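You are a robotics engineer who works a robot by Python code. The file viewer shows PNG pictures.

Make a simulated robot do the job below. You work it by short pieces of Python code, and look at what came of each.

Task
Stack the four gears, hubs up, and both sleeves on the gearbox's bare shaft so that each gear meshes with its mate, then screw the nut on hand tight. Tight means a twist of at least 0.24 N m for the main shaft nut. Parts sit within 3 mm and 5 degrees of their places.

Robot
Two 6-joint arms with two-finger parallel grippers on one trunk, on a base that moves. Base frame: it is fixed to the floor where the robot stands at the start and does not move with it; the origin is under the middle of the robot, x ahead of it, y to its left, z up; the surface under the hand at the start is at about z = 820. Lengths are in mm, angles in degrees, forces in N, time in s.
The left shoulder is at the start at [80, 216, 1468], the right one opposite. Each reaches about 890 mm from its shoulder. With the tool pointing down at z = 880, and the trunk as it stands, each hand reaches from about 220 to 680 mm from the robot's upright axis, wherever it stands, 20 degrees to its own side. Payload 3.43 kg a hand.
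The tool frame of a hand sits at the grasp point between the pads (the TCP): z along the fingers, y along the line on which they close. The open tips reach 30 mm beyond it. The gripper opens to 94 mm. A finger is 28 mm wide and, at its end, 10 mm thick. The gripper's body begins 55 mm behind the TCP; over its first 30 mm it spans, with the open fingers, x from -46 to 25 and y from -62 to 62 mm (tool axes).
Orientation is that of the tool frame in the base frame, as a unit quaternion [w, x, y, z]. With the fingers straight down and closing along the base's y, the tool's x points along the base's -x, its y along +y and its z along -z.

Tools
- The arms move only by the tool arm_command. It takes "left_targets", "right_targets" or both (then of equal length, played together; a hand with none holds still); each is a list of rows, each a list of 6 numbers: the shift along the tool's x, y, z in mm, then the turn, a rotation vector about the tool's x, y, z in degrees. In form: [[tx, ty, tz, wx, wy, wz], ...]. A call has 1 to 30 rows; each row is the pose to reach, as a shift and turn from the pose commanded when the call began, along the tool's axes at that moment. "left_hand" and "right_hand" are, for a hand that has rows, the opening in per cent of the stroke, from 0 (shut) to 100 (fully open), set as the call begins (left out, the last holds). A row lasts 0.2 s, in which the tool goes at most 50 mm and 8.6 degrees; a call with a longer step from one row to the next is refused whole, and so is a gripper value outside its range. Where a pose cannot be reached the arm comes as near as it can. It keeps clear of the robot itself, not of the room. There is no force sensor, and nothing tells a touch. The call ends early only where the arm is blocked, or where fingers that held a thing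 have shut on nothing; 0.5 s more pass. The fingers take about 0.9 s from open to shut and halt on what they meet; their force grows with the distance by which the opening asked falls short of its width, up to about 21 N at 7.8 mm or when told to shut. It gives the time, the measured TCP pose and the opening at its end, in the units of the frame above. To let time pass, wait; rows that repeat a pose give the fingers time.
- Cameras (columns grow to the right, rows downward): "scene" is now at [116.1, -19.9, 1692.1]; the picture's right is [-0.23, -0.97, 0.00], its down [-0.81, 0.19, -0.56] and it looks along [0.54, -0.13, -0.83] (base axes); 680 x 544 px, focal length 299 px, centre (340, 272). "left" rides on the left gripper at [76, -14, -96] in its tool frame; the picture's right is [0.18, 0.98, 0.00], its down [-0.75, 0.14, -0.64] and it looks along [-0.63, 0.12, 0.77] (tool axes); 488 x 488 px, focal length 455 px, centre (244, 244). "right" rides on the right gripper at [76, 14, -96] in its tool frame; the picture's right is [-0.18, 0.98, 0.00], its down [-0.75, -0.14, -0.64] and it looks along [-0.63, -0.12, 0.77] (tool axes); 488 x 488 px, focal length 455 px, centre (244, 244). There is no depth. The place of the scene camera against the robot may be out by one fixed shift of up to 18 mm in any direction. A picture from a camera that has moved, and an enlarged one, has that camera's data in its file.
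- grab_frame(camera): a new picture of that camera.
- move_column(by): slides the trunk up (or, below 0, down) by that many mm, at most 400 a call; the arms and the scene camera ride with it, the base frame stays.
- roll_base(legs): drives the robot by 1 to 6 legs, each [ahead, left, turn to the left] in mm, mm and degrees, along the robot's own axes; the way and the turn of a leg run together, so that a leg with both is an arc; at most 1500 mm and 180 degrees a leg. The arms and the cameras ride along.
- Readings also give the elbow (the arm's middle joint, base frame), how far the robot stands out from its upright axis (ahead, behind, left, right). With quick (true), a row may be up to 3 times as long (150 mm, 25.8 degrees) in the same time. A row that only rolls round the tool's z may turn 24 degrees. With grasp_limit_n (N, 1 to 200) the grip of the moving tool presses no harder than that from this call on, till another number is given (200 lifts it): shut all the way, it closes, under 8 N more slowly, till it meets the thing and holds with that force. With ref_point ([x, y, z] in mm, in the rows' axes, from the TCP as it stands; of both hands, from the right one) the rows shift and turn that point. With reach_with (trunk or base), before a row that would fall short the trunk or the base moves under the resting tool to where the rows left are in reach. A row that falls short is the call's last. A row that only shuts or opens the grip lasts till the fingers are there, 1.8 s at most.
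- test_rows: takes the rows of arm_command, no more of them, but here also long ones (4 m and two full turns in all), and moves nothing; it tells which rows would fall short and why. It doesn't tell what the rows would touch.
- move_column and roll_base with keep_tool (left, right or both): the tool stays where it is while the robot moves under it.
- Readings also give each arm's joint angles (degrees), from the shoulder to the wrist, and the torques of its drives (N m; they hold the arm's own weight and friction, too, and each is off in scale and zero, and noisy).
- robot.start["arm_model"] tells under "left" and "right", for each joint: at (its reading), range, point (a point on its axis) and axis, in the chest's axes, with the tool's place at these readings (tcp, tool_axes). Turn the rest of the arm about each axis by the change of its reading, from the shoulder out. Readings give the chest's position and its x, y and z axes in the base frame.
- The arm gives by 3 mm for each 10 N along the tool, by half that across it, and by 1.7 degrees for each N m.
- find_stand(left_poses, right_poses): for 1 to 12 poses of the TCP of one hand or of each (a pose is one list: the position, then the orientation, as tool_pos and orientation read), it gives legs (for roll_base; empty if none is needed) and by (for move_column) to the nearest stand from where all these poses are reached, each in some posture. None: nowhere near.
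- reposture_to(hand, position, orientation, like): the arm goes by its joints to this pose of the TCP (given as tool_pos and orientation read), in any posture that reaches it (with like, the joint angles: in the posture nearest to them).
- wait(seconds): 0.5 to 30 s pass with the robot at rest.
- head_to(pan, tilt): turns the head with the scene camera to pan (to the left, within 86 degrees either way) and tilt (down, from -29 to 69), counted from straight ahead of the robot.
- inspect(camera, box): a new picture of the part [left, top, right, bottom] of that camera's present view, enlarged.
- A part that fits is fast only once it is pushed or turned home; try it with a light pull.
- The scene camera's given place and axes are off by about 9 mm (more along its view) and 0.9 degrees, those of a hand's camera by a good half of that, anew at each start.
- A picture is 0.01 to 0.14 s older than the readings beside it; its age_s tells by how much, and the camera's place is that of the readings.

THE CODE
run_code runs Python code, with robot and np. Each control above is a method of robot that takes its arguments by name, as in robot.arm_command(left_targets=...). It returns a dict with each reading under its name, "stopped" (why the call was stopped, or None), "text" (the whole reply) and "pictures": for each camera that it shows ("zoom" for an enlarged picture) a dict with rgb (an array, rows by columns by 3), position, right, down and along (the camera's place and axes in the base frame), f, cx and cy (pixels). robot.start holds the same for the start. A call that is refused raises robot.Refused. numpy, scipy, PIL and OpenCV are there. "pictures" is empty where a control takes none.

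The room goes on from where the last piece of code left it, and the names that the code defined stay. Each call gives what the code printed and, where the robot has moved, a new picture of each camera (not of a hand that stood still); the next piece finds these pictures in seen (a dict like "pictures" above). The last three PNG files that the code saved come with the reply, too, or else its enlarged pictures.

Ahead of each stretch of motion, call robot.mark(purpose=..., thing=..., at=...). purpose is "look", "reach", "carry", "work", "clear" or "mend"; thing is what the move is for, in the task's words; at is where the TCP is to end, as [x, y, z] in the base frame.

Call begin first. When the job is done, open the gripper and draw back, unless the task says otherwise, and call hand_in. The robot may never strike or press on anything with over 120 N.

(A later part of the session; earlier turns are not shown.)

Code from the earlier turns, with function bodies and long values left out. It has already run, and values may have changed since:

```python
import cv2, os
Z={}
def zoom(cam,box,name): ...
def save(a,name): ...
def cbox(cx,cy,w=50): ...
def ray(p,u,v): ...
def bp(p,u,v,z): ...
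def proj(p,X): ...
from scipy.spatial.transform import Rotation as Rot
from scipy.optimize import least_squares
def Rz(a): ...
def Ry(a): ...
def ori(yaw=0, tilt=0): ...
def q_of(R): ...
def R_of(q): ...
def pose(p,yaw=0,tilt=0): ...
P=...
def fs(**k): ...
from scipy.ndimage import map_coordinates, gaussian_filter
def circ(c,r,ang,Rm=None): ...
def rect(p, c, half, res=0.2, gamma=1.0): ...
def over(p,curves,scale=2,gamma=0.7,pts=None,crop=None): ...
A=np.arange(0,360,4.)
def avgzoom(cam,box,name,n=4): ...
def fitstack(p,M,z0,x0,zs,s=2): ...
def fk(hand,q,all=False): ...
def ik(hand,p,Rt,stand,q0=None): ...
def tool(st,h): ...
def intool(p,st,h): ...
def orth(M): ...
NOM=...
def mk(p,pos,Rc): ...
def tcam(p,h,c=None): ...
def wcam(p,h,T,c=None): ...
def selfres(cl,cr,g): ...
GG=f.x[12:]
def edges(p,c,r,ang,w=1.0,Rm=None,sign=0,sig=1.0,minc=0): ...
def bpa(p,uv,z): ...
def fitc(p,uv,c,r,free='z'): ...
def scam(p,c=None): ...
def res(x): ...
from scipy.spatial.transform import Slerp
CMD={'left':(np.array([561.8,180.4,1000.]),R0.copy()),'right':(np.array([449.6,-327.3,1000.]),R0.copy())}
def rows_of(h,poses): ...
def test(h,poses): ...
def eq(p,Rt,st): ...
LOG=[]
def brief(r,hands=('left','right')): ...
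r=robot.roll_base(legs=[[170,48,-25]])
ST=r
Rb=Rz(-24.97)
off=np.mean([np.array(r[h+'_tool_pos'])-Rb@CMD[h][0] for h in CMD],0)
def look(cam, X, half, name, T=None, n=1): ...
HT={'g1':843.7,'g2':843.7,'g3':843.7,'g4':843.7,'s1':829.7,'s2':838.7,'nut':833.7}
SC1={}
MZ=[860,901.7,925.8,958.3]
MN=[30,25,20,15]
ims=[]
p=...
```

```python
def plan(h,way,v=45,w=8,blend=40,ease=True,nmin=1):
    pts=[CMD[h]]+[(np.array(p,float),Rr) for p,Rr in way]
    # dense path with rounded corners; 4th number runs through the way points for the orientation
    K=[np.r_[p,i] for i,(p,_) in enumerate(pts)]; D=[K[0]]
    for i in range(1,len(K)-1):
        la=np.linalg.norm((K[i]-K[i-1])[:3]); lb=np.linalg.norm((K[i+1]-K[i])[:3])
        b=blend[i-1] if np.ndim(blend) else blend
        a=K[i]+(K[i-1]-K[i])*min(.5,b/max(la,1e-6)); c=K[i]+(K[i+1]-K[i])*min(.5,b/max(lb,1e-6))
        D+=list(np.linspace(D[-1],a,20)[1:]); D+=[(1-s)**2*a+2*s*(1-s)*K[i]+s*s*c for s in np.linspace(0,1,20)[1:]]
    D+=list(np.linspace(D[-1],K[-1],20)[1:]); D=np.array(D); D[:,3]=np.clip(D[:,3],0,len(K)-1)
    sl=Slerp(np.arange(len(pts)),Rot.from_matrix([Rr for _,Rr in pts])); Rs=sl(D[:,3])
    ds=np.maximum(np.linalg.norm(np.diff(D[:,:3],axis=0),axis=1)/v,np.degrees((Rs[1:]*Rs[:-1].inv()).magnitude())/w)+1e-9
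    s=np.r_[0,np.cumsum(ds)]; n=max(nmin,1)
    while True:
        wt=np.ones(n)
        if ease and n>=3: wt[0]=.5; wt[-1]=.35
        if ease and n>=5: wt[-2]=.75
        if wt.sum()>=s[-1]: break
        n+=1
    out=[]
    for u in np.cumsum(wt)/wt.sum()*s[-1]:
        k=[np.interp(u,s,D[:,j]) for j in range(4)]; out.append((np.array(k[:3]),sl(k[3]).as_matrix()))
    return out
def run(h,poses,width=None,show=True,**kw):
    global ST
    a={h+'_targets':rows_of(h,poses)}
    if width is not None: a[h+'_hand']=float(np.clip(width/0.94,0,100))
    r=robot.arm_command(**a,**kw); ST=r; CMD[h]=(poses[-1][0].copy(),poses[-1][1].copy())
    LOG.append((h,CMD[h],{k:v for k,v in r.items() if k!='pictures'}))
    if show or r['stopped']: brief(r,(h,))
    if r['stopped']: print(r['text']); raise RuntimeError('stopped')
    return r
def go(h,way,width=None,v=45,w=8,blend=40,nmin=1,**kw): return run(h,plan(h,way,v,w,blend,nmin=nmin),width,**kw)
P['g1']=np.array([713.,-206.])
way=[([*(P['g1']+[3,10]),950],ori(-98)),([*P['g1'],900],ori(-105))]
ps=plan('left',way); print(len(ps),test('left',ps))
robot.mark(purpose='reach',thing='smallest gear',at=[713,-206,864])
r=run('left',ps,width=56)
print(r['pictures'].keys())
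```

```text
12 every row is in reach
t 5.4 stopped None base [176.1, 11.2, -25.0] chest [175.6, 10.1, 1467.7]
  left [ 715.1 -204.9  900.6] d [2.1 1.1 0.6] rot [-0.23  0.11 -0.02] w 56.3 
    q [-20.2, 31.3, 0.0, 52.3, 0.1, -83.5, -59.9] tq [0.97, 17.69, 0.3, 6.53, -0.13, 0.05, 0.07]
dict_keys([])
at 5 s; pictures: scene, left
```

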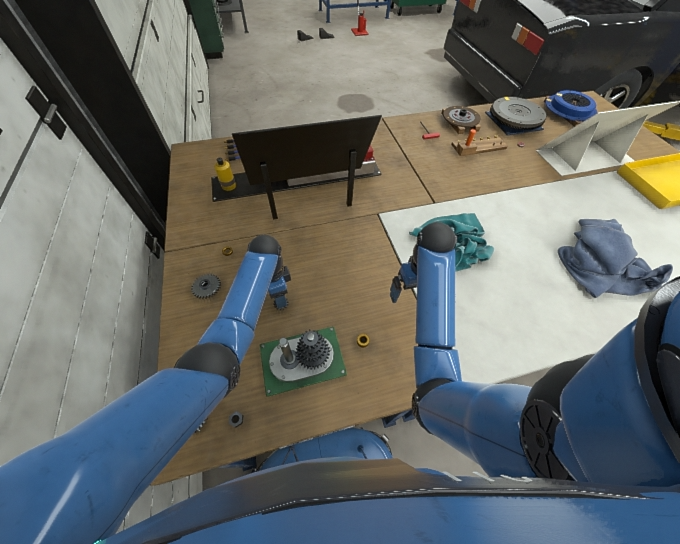

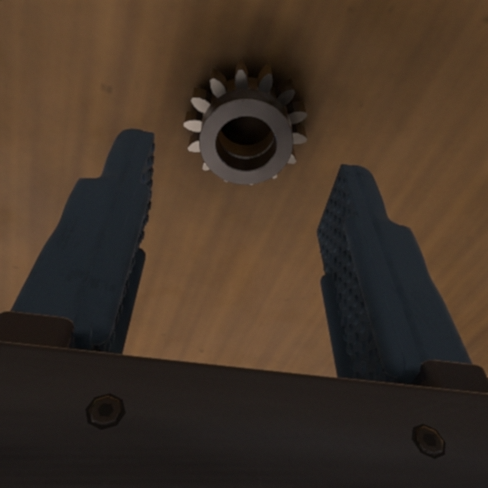

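```python
STAND=[175.1,10.3,-24.97,1467.7]
def ests(h):
    g=robot.grab_frame(camera=h)['pictures'][h]; t,Rm=tool(ST,h)
    Rc=orth(np.array([g['right'],g['down'],g['along']]).T)@NOM[h][1].T; t2=g['position']-Rc@NOM[h][0]
    a,b=fk(h,ST[h+'_joint angles']); t3=Rz(STAND[2])@a+[STAND[0],STAND[1],ST['chest position'][2]]; R3=Rz(STAND[2])@b
    for n,tt_,RR in(('read',t,Rm),('cam',t2,Rc),('fk',t3,R3)): print('  ',n,tt_-CMD[h][0],np.degrees(Rot.from_matrix(RR@CMD[h][1].T).as_rotvec()))
    return (t+t2)/2,Rot.from_matrix([Rm,Rc]).mean().as_matrix()
T=ests('left')
c=[*P['g1'],843.7]; p=look('left',c,34,'g1_L2',T,n=2)
E=edges(p,c,17.5,A,2.5); x,e=fitc(p,E,c,17.5); E=edges(p,x,17.5,A,.6); x,e=fitc(p,E,x,17.5); print(x,e,fitc(p,E,c,17.5,'r'))
E2=edges(p,x,11.2,A,.8); print('bore',fitc(p,E2,x,11.2,'r'))
def phase(p,c,r,N,ang=None,Rm=None,chan=(1,1,1)):
    ang=np.arange(0,360,.25) if ang is None else ang; z=0
    im=np.sqrt(p['rgb'].astype(float))@np.array(chan,float)
    for rr in np.atleast_1d(r):
        uv=proj(p,circ(c,rr,ang,Rm)); v=map_coordinates(im,[uv[:,1]-.5,uv[:,0]-.5],order=1,mode='nearest')
        v=v-gaussian_filter(v,360/N/.25*.6); z+=np.sum(v*np.exp(1j*N*np.radians(ang)))
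    return np.degrees(np.angle(z))/N,abs(z)/len(ang)
def teeth(c,N,ph,Rm=None):
    a=ph+np.arange(N)*360/N; return np.vstack([circ(c,rr,a,Rm) for rr in (1.5*N-3,1.5*N-1,1.5*N+1,1.5*N+3)])
for N in(13,14,15): print(N,phase(p,x-[0,0,11],[20,21,22],N,np.arange(-30,180,.25)))
ph=phase(p,x-[0,0,11],[20,21,22],14,np.arange(-30,180,.25))[0]
save(over(p,[circ(x,17.5,A),teeth(x-[0,0,11],14,ph),circ(x-[0,0,23],24,ph+np.arange(14)*360/14)],2.4,.5),'a.png')
```

```text
read [2.1 1.1 0.6] [-0.23  0.11 -0.02]
   cam [2.57 1.1  0.81] [-0.22  0.12  0.03]
   fk [0.07 0.77 0.44] [-0.15 -0.01 -0.06]
[ 715.12 -203.23  847.03] 0.259 (array([ 714.96, -204.99,   17.89]), 0.272)
bore (array([ 715.74, -203.16,   11.26]), 0.371)
13 (np.float64(3.5494010001968146), np.float64(4.960512716126251))
14 (np.float64(10.352470786025913), np.float64(8.21142883407856))
15 (np.float64(-9.68374547393895), np.float64(4.961323565254355))
at 5 s; pictures: a.png
```

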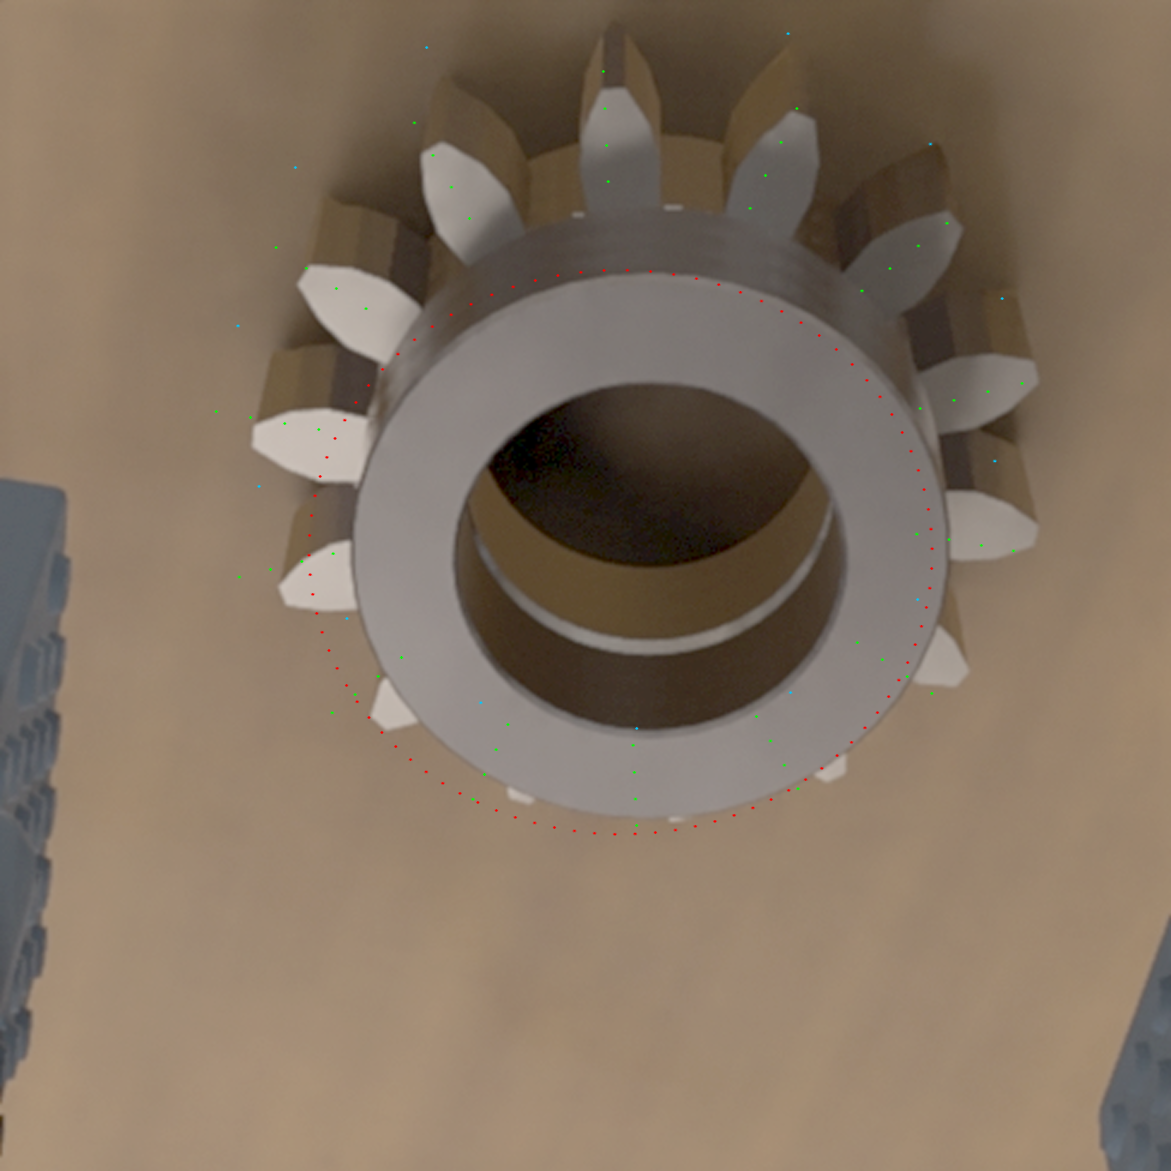

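```python
def fkw(h,st=None):
    st=st or ST; a,b=fk(h,st[h+'_joint angles']); return Rz(STAND[2])@a+[STAND[0],STAND[1],STAND[3]],Rz(STAND[2])@orth(b)
def ring(p,uv,c,r,s=1,w=.5,free='z',ang=A):
    x,e=fitc(p,np.array(uv)/s,c,r,free)
    for i in range(2):
        cc,rr=(x,r) if free=='z' else (([x[0],x[1],c[2]],x[2]) if free=='r' else ([x[0],x[1],c[2]],r))
        E=edges(p,cc,rr,ang,w); x,e=fitc(p,E,cc,rr,free)
    return x,e,E
p=wcam(Z['g1_L2'],'left',CMD['left'])
x,e,E=ring(p,[(353,548),(650,272),(947,545),(650,817)],c,17.25,2.4); print(x,e,fitc(p,E,c,17,'z'),fitc(p,E,c,17.5,'z'))
print(ring(p,[(455,555),(650,382),(847,555),(650,730)],x,11.2,2.4,free='r')[:2])
tips=np.array([(379,722),(282,596),(253,437),(302,276),(432,147),(613,87),(806,116),(956,220),(1036,370),(1035,528),(964,678),(836,777),(520,801)])/2.4
def res(v):
    X=bpa(p,tips,v[0])[:,:2]-x[:2]; return np.linalg.norm(X,axis=1)-v[1]
f=least_squares(res,[832,24]); print(f.x,f.fun); X=bpa(p,tips,f.x[0])[:,:2]-x[:2]; print(np.degrees(np.arctan2(X[:,1],X[:,0]))%(360/14))
print('tip circle r=24',fitc(p,tips,x-[0,0,10],24))
# heights of other edges
for nm,uv,rr in(('root bottom',(670,134),17.25),('tooth bottom',(614,21),24),('bore bottom',(650,566),11.2),('hub foot',(650,208),17.25)):
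    g=least_squares(lambda z:np.linalg.norm(bp(p,uv[0]/2.4,uv[1]/2.4,z[0])[:2]-x[:2])-rr,[825]); print(nm,g.x)
save(over(p,[circ(x,17.25,A)],2.4,.5),'a.png')
q=look('left',CMD['left'][0]+CMD['left'][1]@[5,-28,28],14,'f1_L2',CMD['left']);q2=look('left',CMD['left'][0]+CMD['left'][1]@[5,28,28],16,'f2_L2',CMD['left'])
C=CMD['left'][0]+np.array([[sx*GG[0],sy*(GG[1]-47+28),30] for sx in(1,-1) for sy in (1,-1)])@CMD['left'][1].T
save(np.hstack([over(q,[C],1.4,.5),over(q2,[C],1.4,.5)]),'b.png')
```

```text
[ 714.46 -205.97  842.05] 0.082 (array([ 714.54, -204.82,  844.25]), 0.081) (array([ 714.38, -207.11,  839.85]), 0.083)
(array([ 714.39, -205.99,   11.1 ]), 0.079)
[832.15  23.86] [-0.04  0.12  0.06  0.06 -0.    0.02 -0.05 -0.04 -0.   -0.15  0.07 -0.02 -0.02]
[13.07 13.33 13.49 13.7  13.33 13.23 12.71 12.86 13.26 14.23 13.28 13.18 13.25]
tip circle r=24 (array([ 714.38, -206.43,  831.19]), 0.031)
root bottom [821.05]
tooth bottom [821.51]
bore bottom [821.01]
hub foot [832.75]
at 5 s; pictures: a.png, b.png
```

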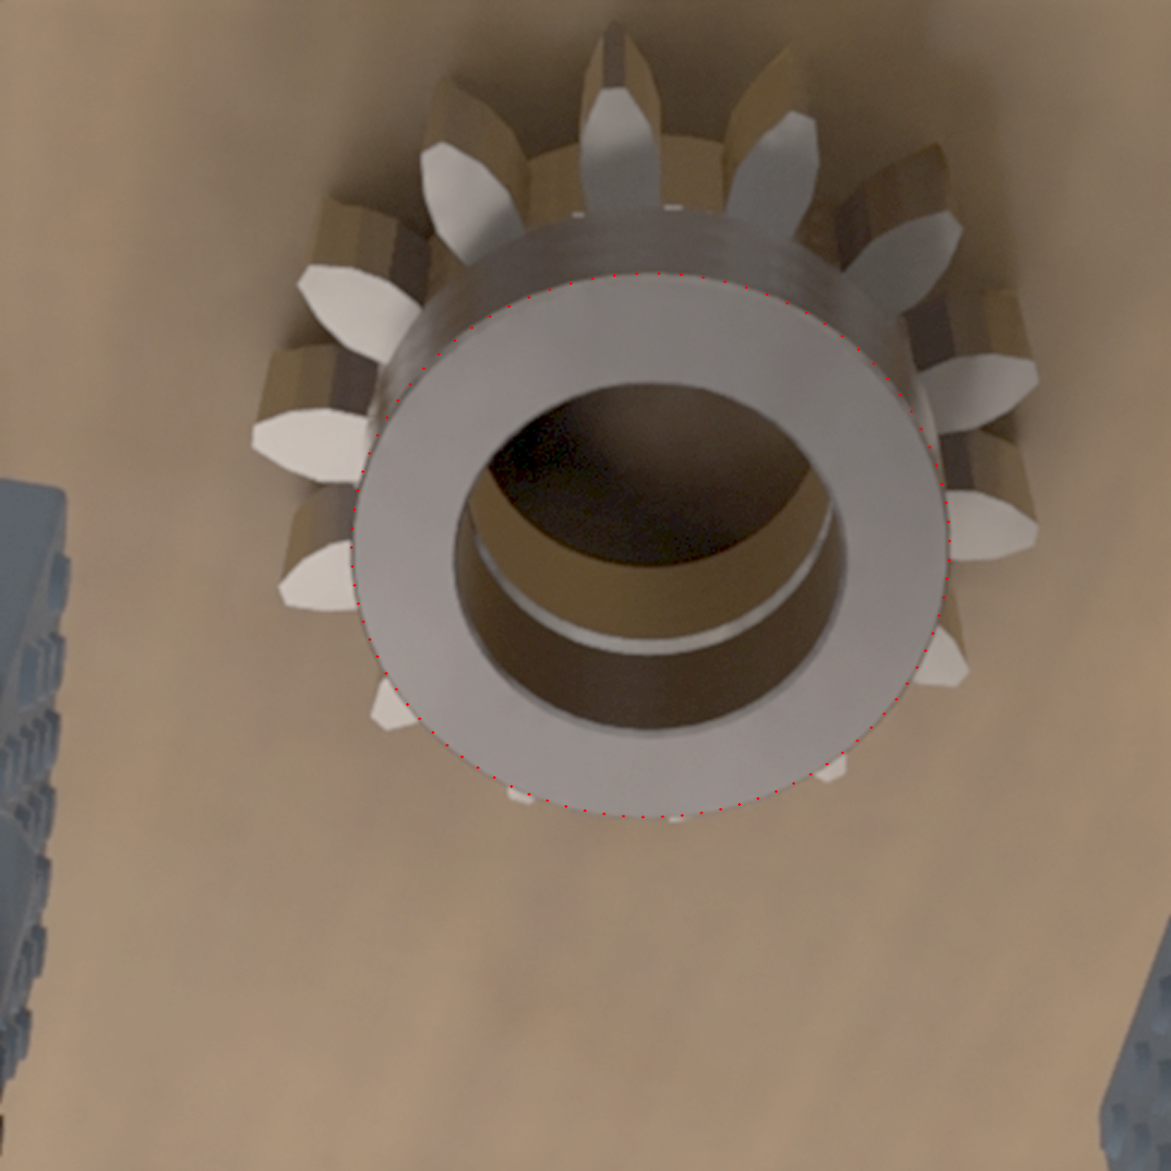

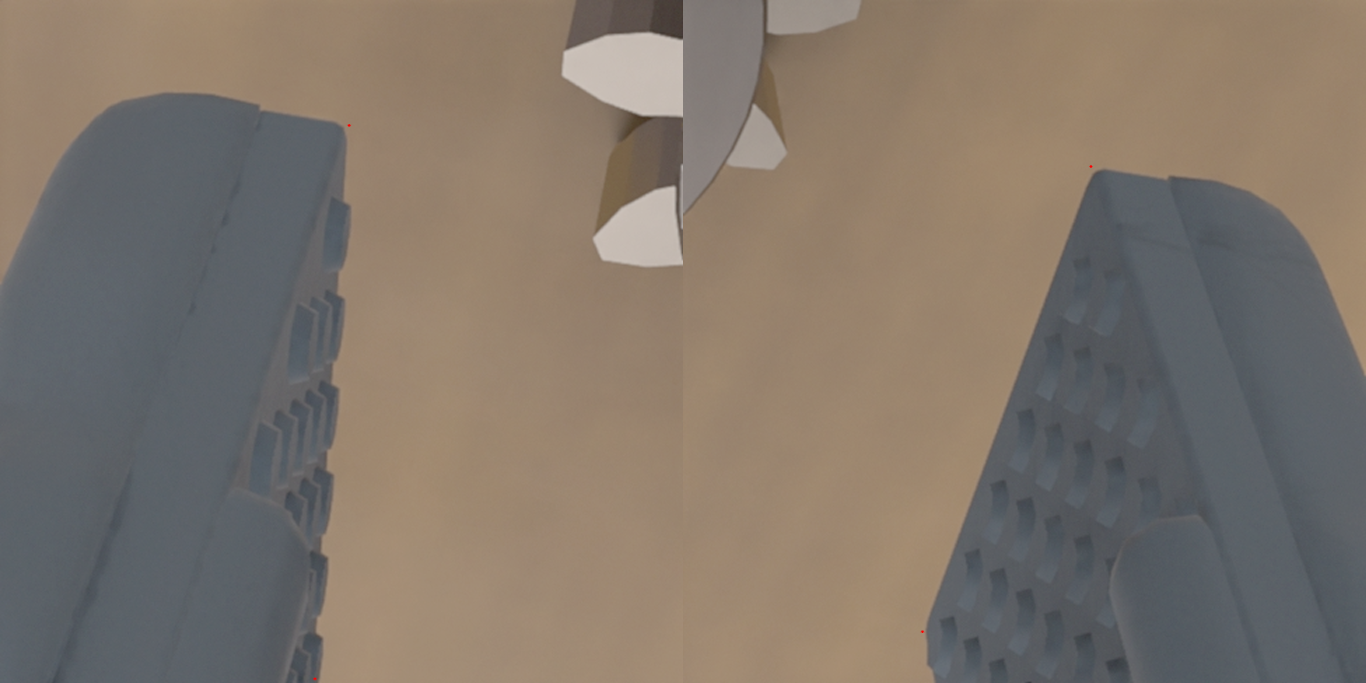

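```python
def column(by):
    global ST
    r=robot.move_column(by=by); ST=r
    for h in CMD: CMD[h]=(CMD[h][0]+[0,0,by],CMD[h][1])
    STAND[3]+=by; brief(r); print(r['trunk travel left (down, up)'])
def grip(h,width=0,n=1,**kw): return run(h,[CMD[h]]*n,width,**kw)
P['g1']=np.array([714.4,-206.2])
go('left',[([*P['g1'],863.0],ori(-105))],v=18)
grip('left',0)
T=ests('left')
p=look('left',[*P['g1'],838],34,'g1_L3',CMD['left'],n=2)
save(over(p,[circ([*P['g1'],841.7],17.25,A),teeth([*P['g1'],831.7],14,13.3)],2.4,.5),'a.png')
if 30<ST['left_width']<37:
    robot.mark(purpose='carry',thing='smallest gear',at=[543,-129,935])
    column(37)
```

```text
t 6.5 stopped None base [176.1, 11.2, -25.0] chest [175.6, 9.7, 1467.7]
  left [ 716.  -206.   863.2] d [1.6 0.2 0.2] rot [-0.23  0.11  0.05] w 56.3 
    q [-20.1, 35.0, 0.0, 38.8, 0.1, -73.6, -60.0] tq [1.14, 18.29, 0.38, 5.75, -0.04, 0.04, 0.13]
t 7.4 stopped None base [176.1, 11.2, -25.0] chest [175.5, 9.9, 1467.7]
  left [ 716.  -206.1  863.5] d [1.6 0.1 0.5] rot [-0.16  0.02  0.05] w 0.0 
    q [-20.1, 35.0, 0.0, 38.7, 0.1, -73.7, -60.0] tq [1.36, 18.71, 0.42, 5.94, -0.04, -0.02, 0.09]
   read [1.6 0.1 0.5] [-0.16  0.02  0.05]
   cam [1.5  1.18 0.64] [-0.17  0.09  0.03]
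   fk [-0.03  1.   -0.24] [-0.08  0.05 -0.04]
at 7 s; pictures: scene, left, a.png
```

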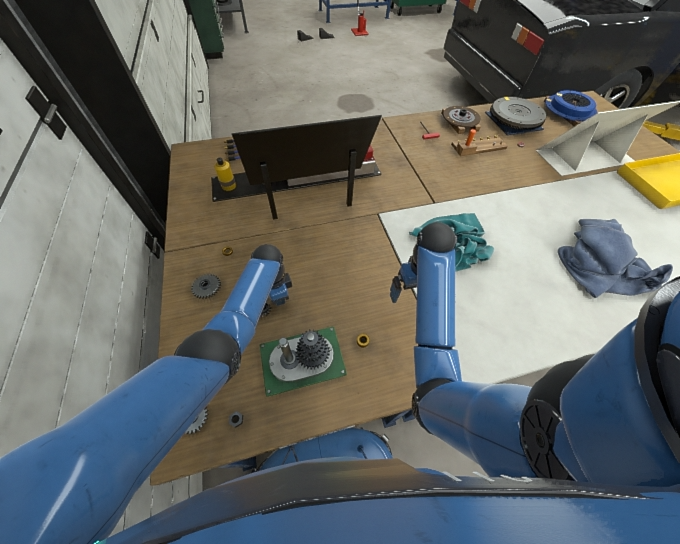

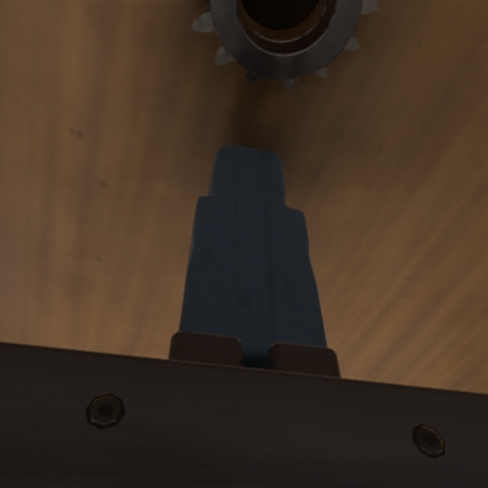

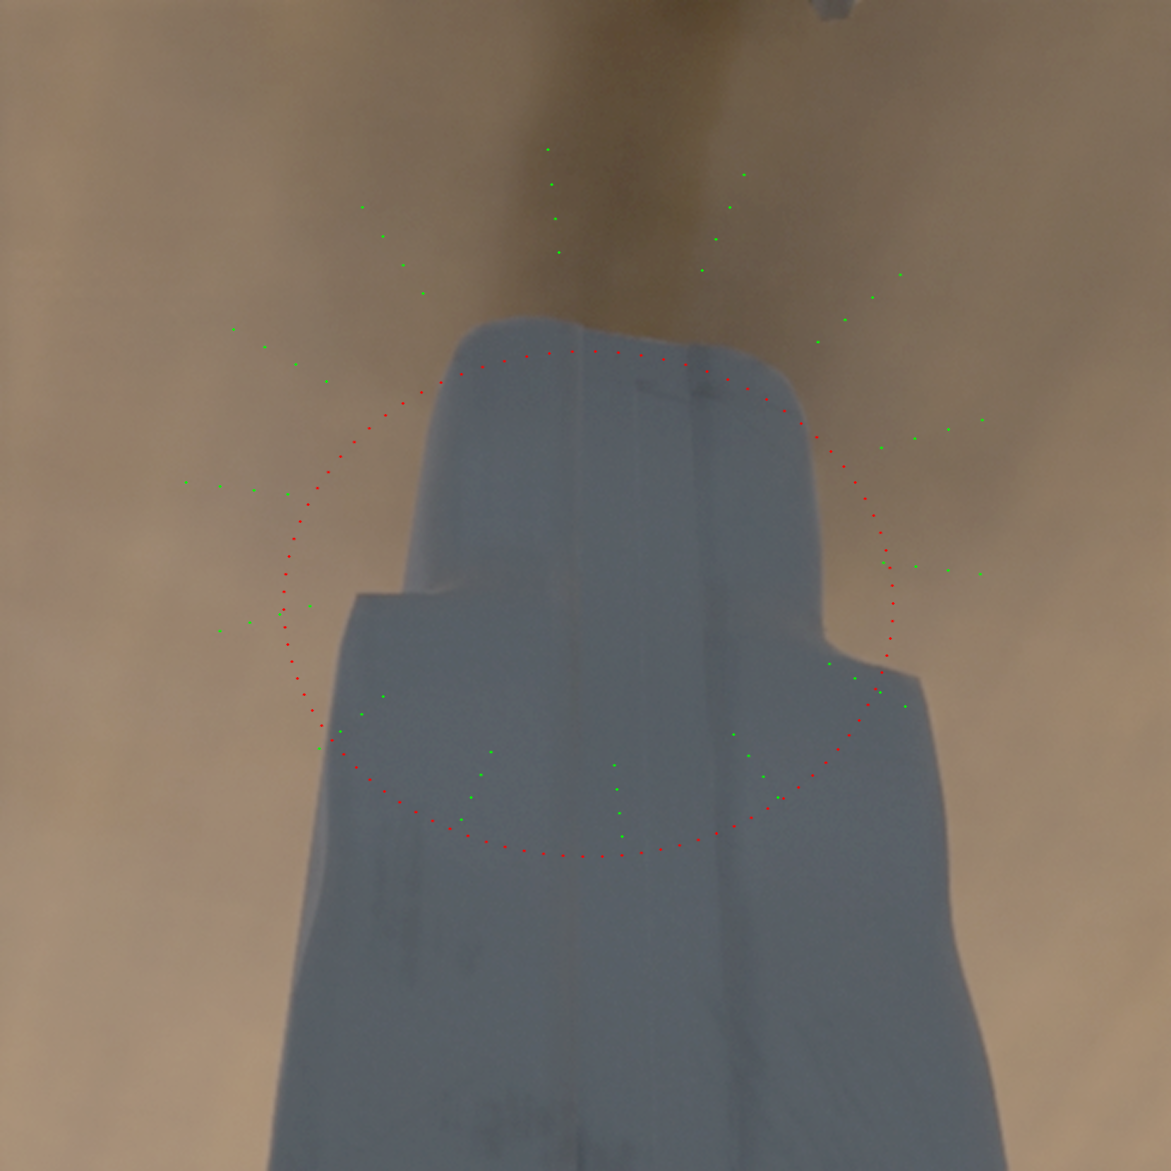

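```python
p0=avgzoom('left',[180,0,390,210],'g1_L3b',2); p=wcam(p0,'left',CMD['left']); p0['T']=CMD['left']
save(over(p,[],2.4,.45),'a.png')
print(bp(p,287,5,841.7))
q=look('scene',[718,-180,845],70,'g1_S3',n=2); save(over(q,[],2,.55),'b.png')
print(LOG[-1][2]['text'])
# table height from the wood grain in the two hand pictures
full3=robot.grab_frame(camera='left')['pictures']['left']
print(sorted(os.listdir('pics'))[-30:])
```

```text
[ 733.04 -152.34  841.7 ]
time_s: 7.4
left_tool_pos: [716.0, -206.1, 863.5]
left_orientation: [0.001, 0.793, 0.609, -0.001]
left_width: 0.0
left_joint angles: [-20.1, 35.0, 0.0, 38.7, 0.1, -73.7, -60.0]
left_joint torques: [1.36, 18.71, 0.42, 5.94, -0.04, -0.02, 0.09]
left_elbow: [506.3, 1.0, 1193.1]
right_tool_pos: [446.7, -476.7, 1000.1]
right_orientation: [-0.001, 0.216, 0.976, 0.0]
right_width: 94.0
right_joint angles: [16.8, 6.9, 0.0, 106.6, 0.0, -113.5, -16.8]
right_joint torques: [0.34, 11.01, -0.68, 6.44, -0.02, 0.02, 0.08]
right_elbow: [215.8, -273.4, 1113.8]
left joints allow a turn about the tool's z of: [110.0, -230.0]
trunk travel left (down, up): [-799.0, 41.0]
robot x, y, heading: [176.1, 11.2, -25.0]
stands out: [632.0, 382.0, 348.0, 390.0]
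chest position: [175.5, 9.9, 1467.7]
chest axes: [[0.9069, -0.4213, -0.0002], [0.4213, 0.9069, 0.0], [0.0002, -0.0001, 1.0]]
head pan, tilt: [-13.0, 56.2]
['132_left.json', '132_left.png', '133_zoom.json', '133_zoom.png', '136_left.json', '136_left.png', '137_left.json', '137_left.png', '138_zoom.json', '138_zoom.png', '139_zoom.json', '139_zoom.png', '140_left.json', '140_left.png', '140_right.json', '140_right.png', '140_scene.json', '140_scene.png', '141_zoom.json', '141_zoom.png', '142_zoom.json', '142_zoom.png', '143_scene.json', '143_scene.png', '144_zoom.json', '144_zoom.png', '145_zoom.json', '145_zoom.png', '146_left.json', '146_left.png']
at 7 s; pictures: a.png, b.png
```

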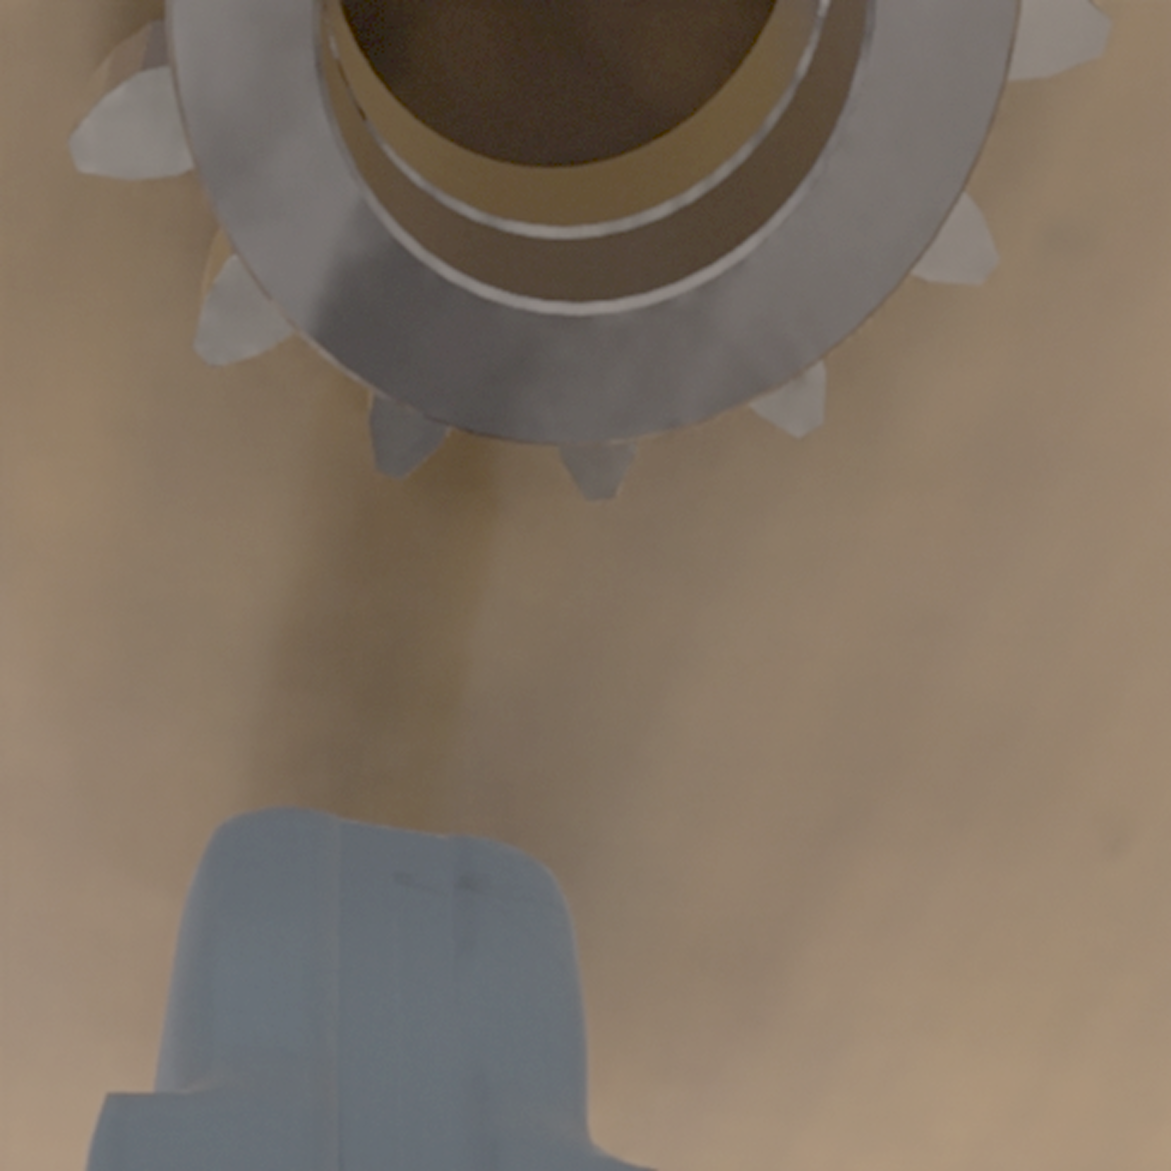

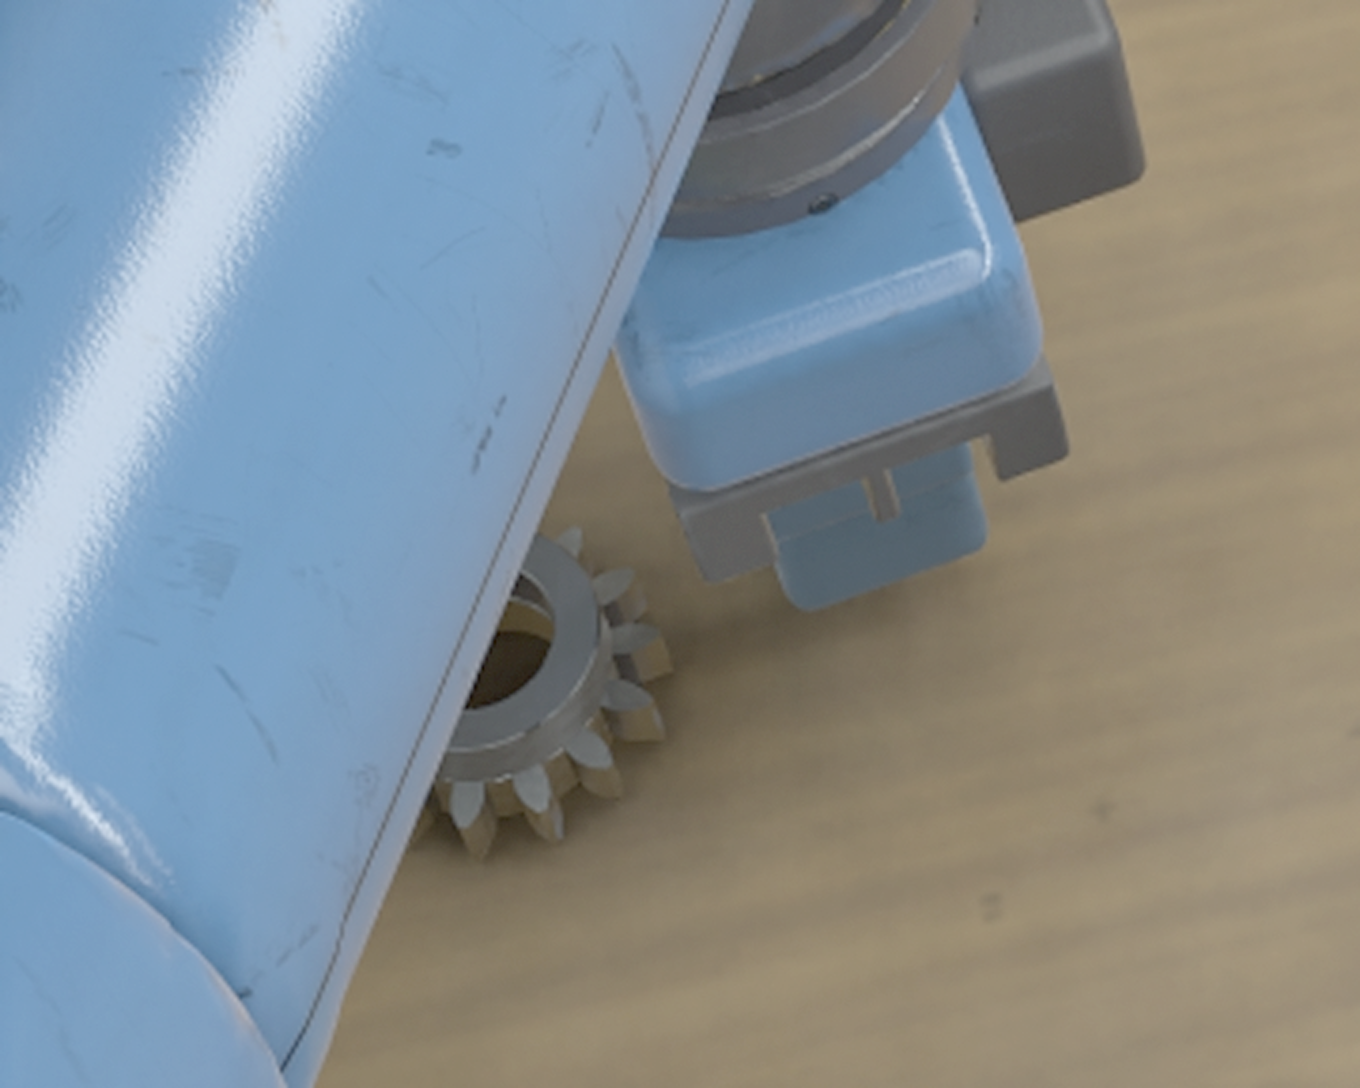

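```python
p=wcam(Z['g1_L3b'],'left',CMD['left'])
x,e,E=ring(p,[(167,10),(193,168),(290,325),(450,428),(640,438),(826,357),(965,192),(1020,20)],[733,-152,842],17.25,2.4); print(x,e,fitc(p,E,[733,-152,841.7],17.25,'r'))
P['g1']=fitc(p,E,[733,-152,841.7],17.25,'r')[0][:2]
robot.mark(purpose='mend',thing='smallest gear',at=[*map(float,P['g1']),863])
go('left',[(CMD['left'][0]+[0,0,24],ori(-105)),([*P['g1'],885],ori(-105))],width=56,v=20,blend=10)
def hub(h,c,r=17.25,name='tmp',half=34,T=None,span=4,ang=A,r2=11.15):
    # search the centre on a grid by the edge strength of rim and bore, then fit
    p=look(h,c,half,name,T or CMD[h],n=2)
    im=gaussian_filter(np.sqrt(p['rgb'].astype(float)),(1.2,1.2,0)); gy,gx=np.gradient(im,axis=(0,1)); G=np.sqrt((gx**2+gy**2).sum(-1)); G=np.minimum(G,np.percentile(G,97))
    best=(-1,None)
    base=np.vstack([circ(c,r,ang),circ(c,r2,A)])
    for dx in np.arange(-span,span+.01,.2):
        for dy in np.arange(-span,span+.01,.2):
            uv=proj(p,base+[dx,dy,0]); s=map_coordinates(G,[uv[:,1]-.5,uv[:,0]-.5],order=1).sum()
            if s>best[0]: best=(s,np.array(c)+[dx,dy,0])
    E=edges(p,best[1],r,ang,.5); xz,e=fitc(p,E,best[1],r); xr,e2=fitc(p,E,best[1],r,'r')
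    E2=edges(p,best[1],r2,A,.5); xb,e3=fitc(p,E2,best[1],r2,'r')
    print('  grid',best[1],'free z',xz,e,'fixed z',xr,'bore',xb,e3)
    return p,np.array([xr[0],xr[1],c[2]]),xz
p,x,xz=hub('left',[*P['g1'],841.7],name='g1_L4')
ph=phase(p,x-[0,0,10],[20,21,22],14,np.arange(-30,180,.25)); print(ph)
save(over(p,[circ(x,17.25,A),teeth(x-[0,0,10],14,ph[0])],2.4,.5),'a.png')
```

```text
[ 729.02 -151.72  843.82] 0.075 (array([ 729.16, -152.19,   17.57]), 0.077)
t 9.1 stopped None base [176.1, 11.2, -25.0] chest [175.6, 9.9, 1467.7]
  left [ 729.8 -153.2  884.2] d [ 0.64 -1.01 -0.8 ] rot [-0.25 -0.05  0.05] w 56.0 
    q [-14.6, 26.5, 0.0, 57.4, 0.2, -83.7, -65.4] tq [1.21, 16.74, 0.36, 5.94, -0.13, 0.07, 0.11]
  grid [ 729.36 -151.99  841.7 ] free z [ 729.32 -151.29  842.91] 0.051 fixed z [ 729.26 -151.98   17.4 ] bore [ 729.22 -152.     11.19] 0.102
(np.float64(-11.524217268611524), np.float64(9.853524518998858))
at 9 s; pictures: scene, left, a.png
```

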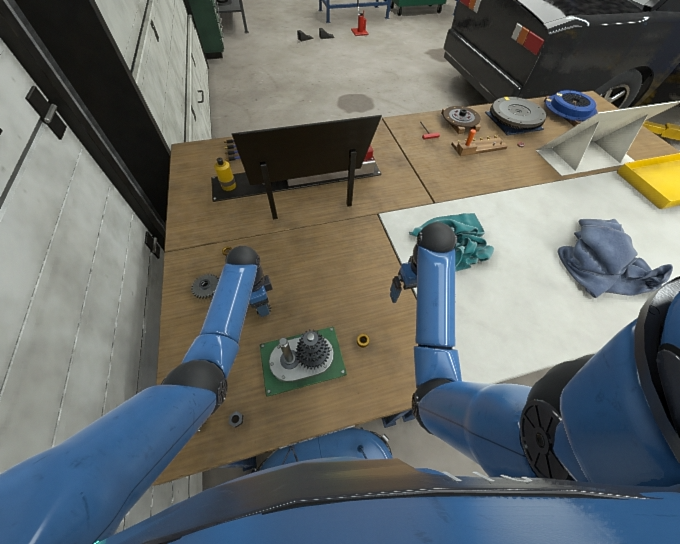

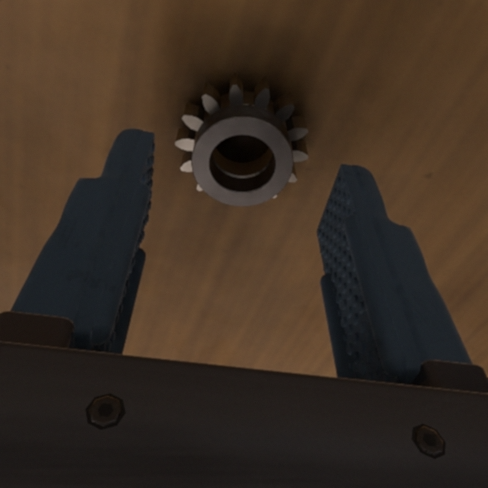

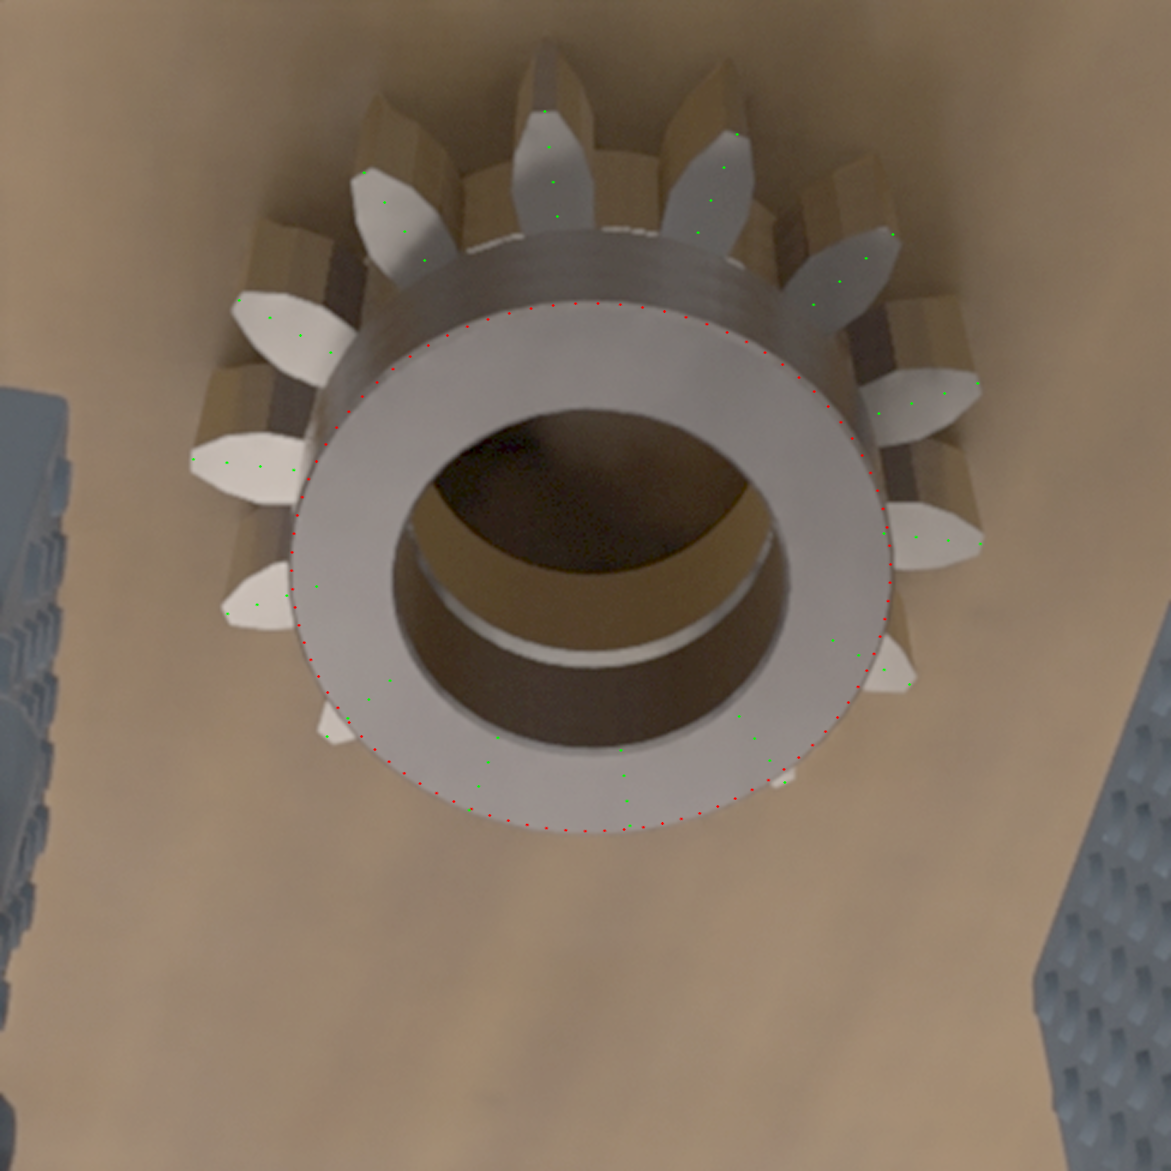

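```python
P['g1']=x[:2].copy()
go('left',[([*P['g1'],862.8],ori(-105))],v=16)
p,x,xz=hub('left',[*P['g1'],841.5],17.4,name='g1_L5',span=2)
ims=[over(p,[circ(x,17.4,A)],1.4,.5)]
if np.linalg.norm(x[:2]-P['g1'])<1.5 and abs(xz[2]-841.5)<3:
    grip('left',26)
    p,x,xz=hub('left',[*P['g1'],841.5],17.4,name='g1_L6',span=3,ang=np.r_[35:116:3.,215:296:3.])
    ims.append(over(p,[circ(x,17.4,A)],1.4,.5))
save(np.hstack(ims),'a.png')
```

```text
t 10.0 stopped None base [176.1, 11.2, -25.0] chest [175.6, 9.8, 1467.8]
  left [ 731.1 -151.3  862.7] d [ 1.84  0.68 -0.1 ] rot [-0.25 -0.05  0.05] w 56.0 
    q [-14.6, 27.8, 0.0, 51.2, 0.1, -78.8, -65.4] tq [1.32, 15.84, 0.42, 6.24, -0.04, -0.12, 0.12]
  grid [ 729.46 -152.38  841.5 ] free z [ 729.53 -152.23  841.81] 0.055 fixed z [ 729.52 -152.44   17.45] bore [ 729.49 -152.45   11.2 ] 0.116
t 10.7 stopped None base [176.1, 11.2, -25.0] chest [175.3, 10.0, 1467.8]
  left [ 730.5 -152.4  864. ] d [ 1.24 -0.42  1.2 ] rot [-0.25 -0.05  0.05] w 33.7 
    q [-14.6, 27.8, 0.0, 51.2, 0.1, -78.9, -65.4] tq [1.37, 16.59, 0.45, 5.58, 0.02, -0.03, 0.09]
  grid [ 729.26 -151.78  841.5 ] free z [ 729.34 -151.98  841.23] 0.019 fixed z [ 729.35 -151.8    17.36] bore [ 729.2  -151.99   11.25] 0.098
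at 11 s; pictures: scene, left, a.png
```

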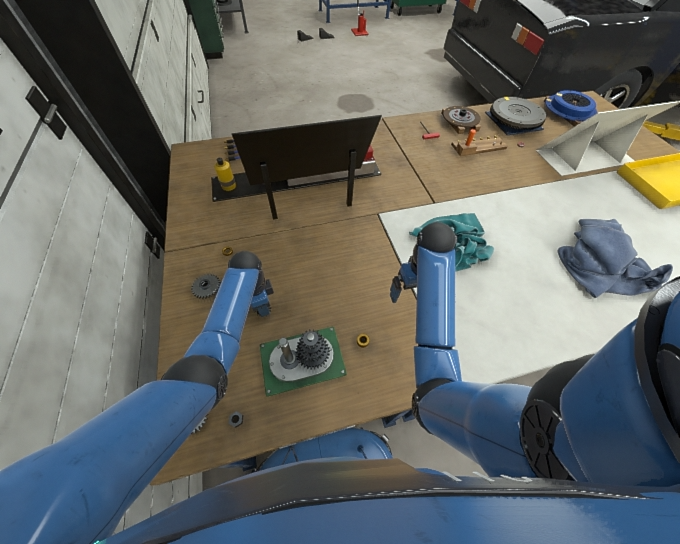

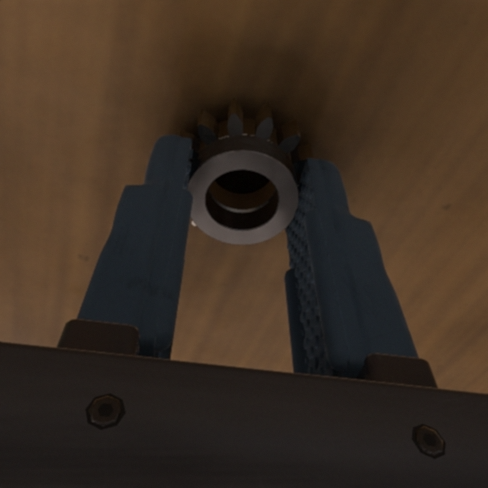

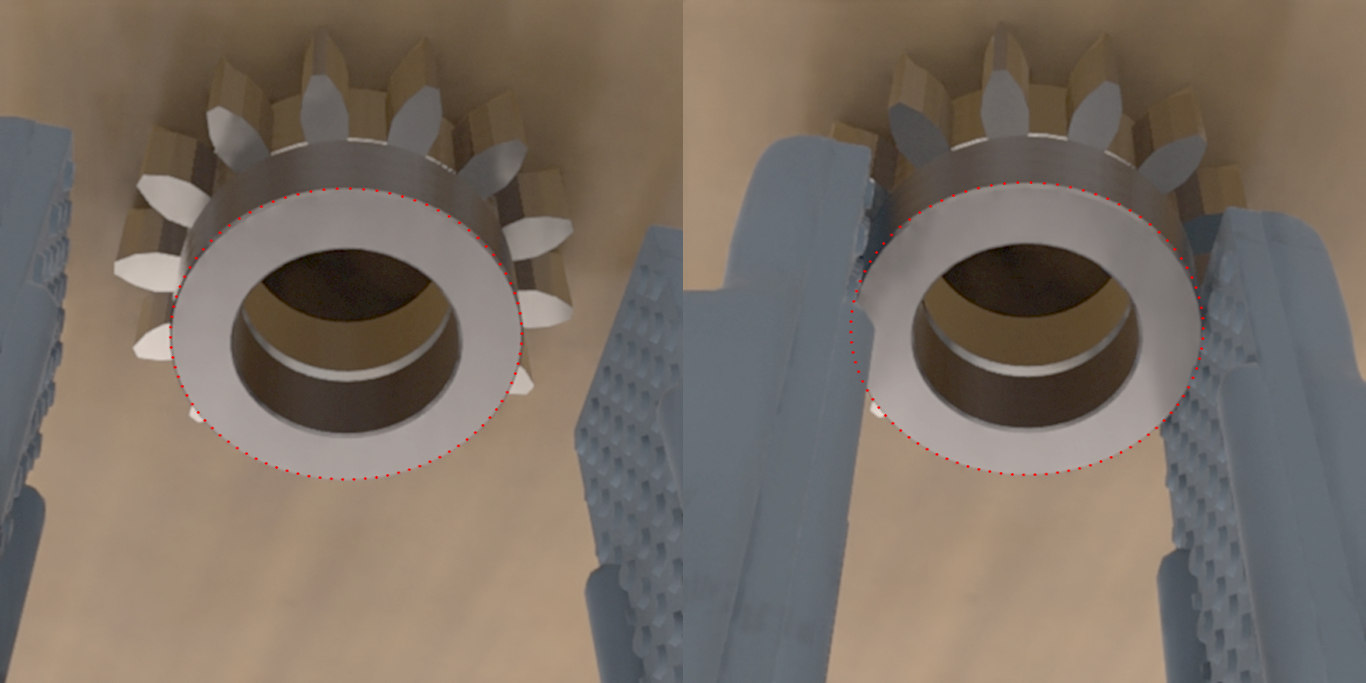

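```python
p=scam(Z['box_1'])
M1=[[(676,680),(700,790),(770,872),(880,921),(960,926),(1085,896),(1190,815),(1245,700),(1250,600)],
[(722,600),(765,692),(830,752),(890,774),(960,777),(1085,730),(1165,640),(1195,530)],
[(741,490),(765,565),(830,638),(895,664),(960,665),(1075,607),(1128,520),(1136,460)],
[(779,395),(800,470),(885,524),(945,525),(1050,457),(1072,380),(1005,266),(935,248),(820,296)],
[(851,355),(925,287),(990,350),(915,419)]]
xm1=fitstack(p,M1,860,P['mate'],[900,925,960,975])
xs1=fitstack(p,[[(402,810),(440,870),(505,891),(590,852),(626,770),(600,700)],[(330,810),(380,935),(510,984),(640,930),(370,690),(560,611)],[(325,445),(392,381),(455,440),(388,507)]],848,P['sh'],[842,980])
ims=[];MPH=[]
for z,N in zip([860,*xm1[2:5]],MN):
    c=[*xm1[:2],z]; R_=1.5*N
    ang=np.arange(100,250,.25)
    print(N,[ (n,np.round(phase(p,c,[R_-2.5,R_-1.5,R_-.5,R_+.5],n,ang,chan=(0,0,1)),2)) for n in (N-1,N,N+1)])
    ph=phase(p,c,[R_-2.5,R_-1.5,R_-.5,R_+.5],N,ang,chan=(0,0,1))[0]; MPH.append(ph); ims.append(teeth(c,N,ph))
save(over(p,ims,3,.55,crop=(290,80,680,520)),'a.png')
```

```text
[ 512.74 -189.57  899.59  926.57  958.74  970.42   41.9    32.87   26.42   19.09    8.91] 0.36173681607393565
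[ 539.41 -128.03  840.7   981.78   16.22   27.41    8.15] 0.12124477520256086
30 [(29, array([1.47, 2.19])), (30, array([-4.49,  2.7 ])), (31, array([1.55, 1.87]))]
25 [(24, array([3.65, 2.53])), (25, array([-3.73,  2.42])), (26, array([3.62, 1.14]))]
20 [(19, array([4.03, 1.27])), (20, array([-4.87,  2.31])), (21, array([3.87, 2.1 ]))]
15 [(14, array([8.05, 1.57])), (15, array([-4.36,  2.58])), (16, array([7.01, 2.21]))]
at 11 s; pictures: a.png
```

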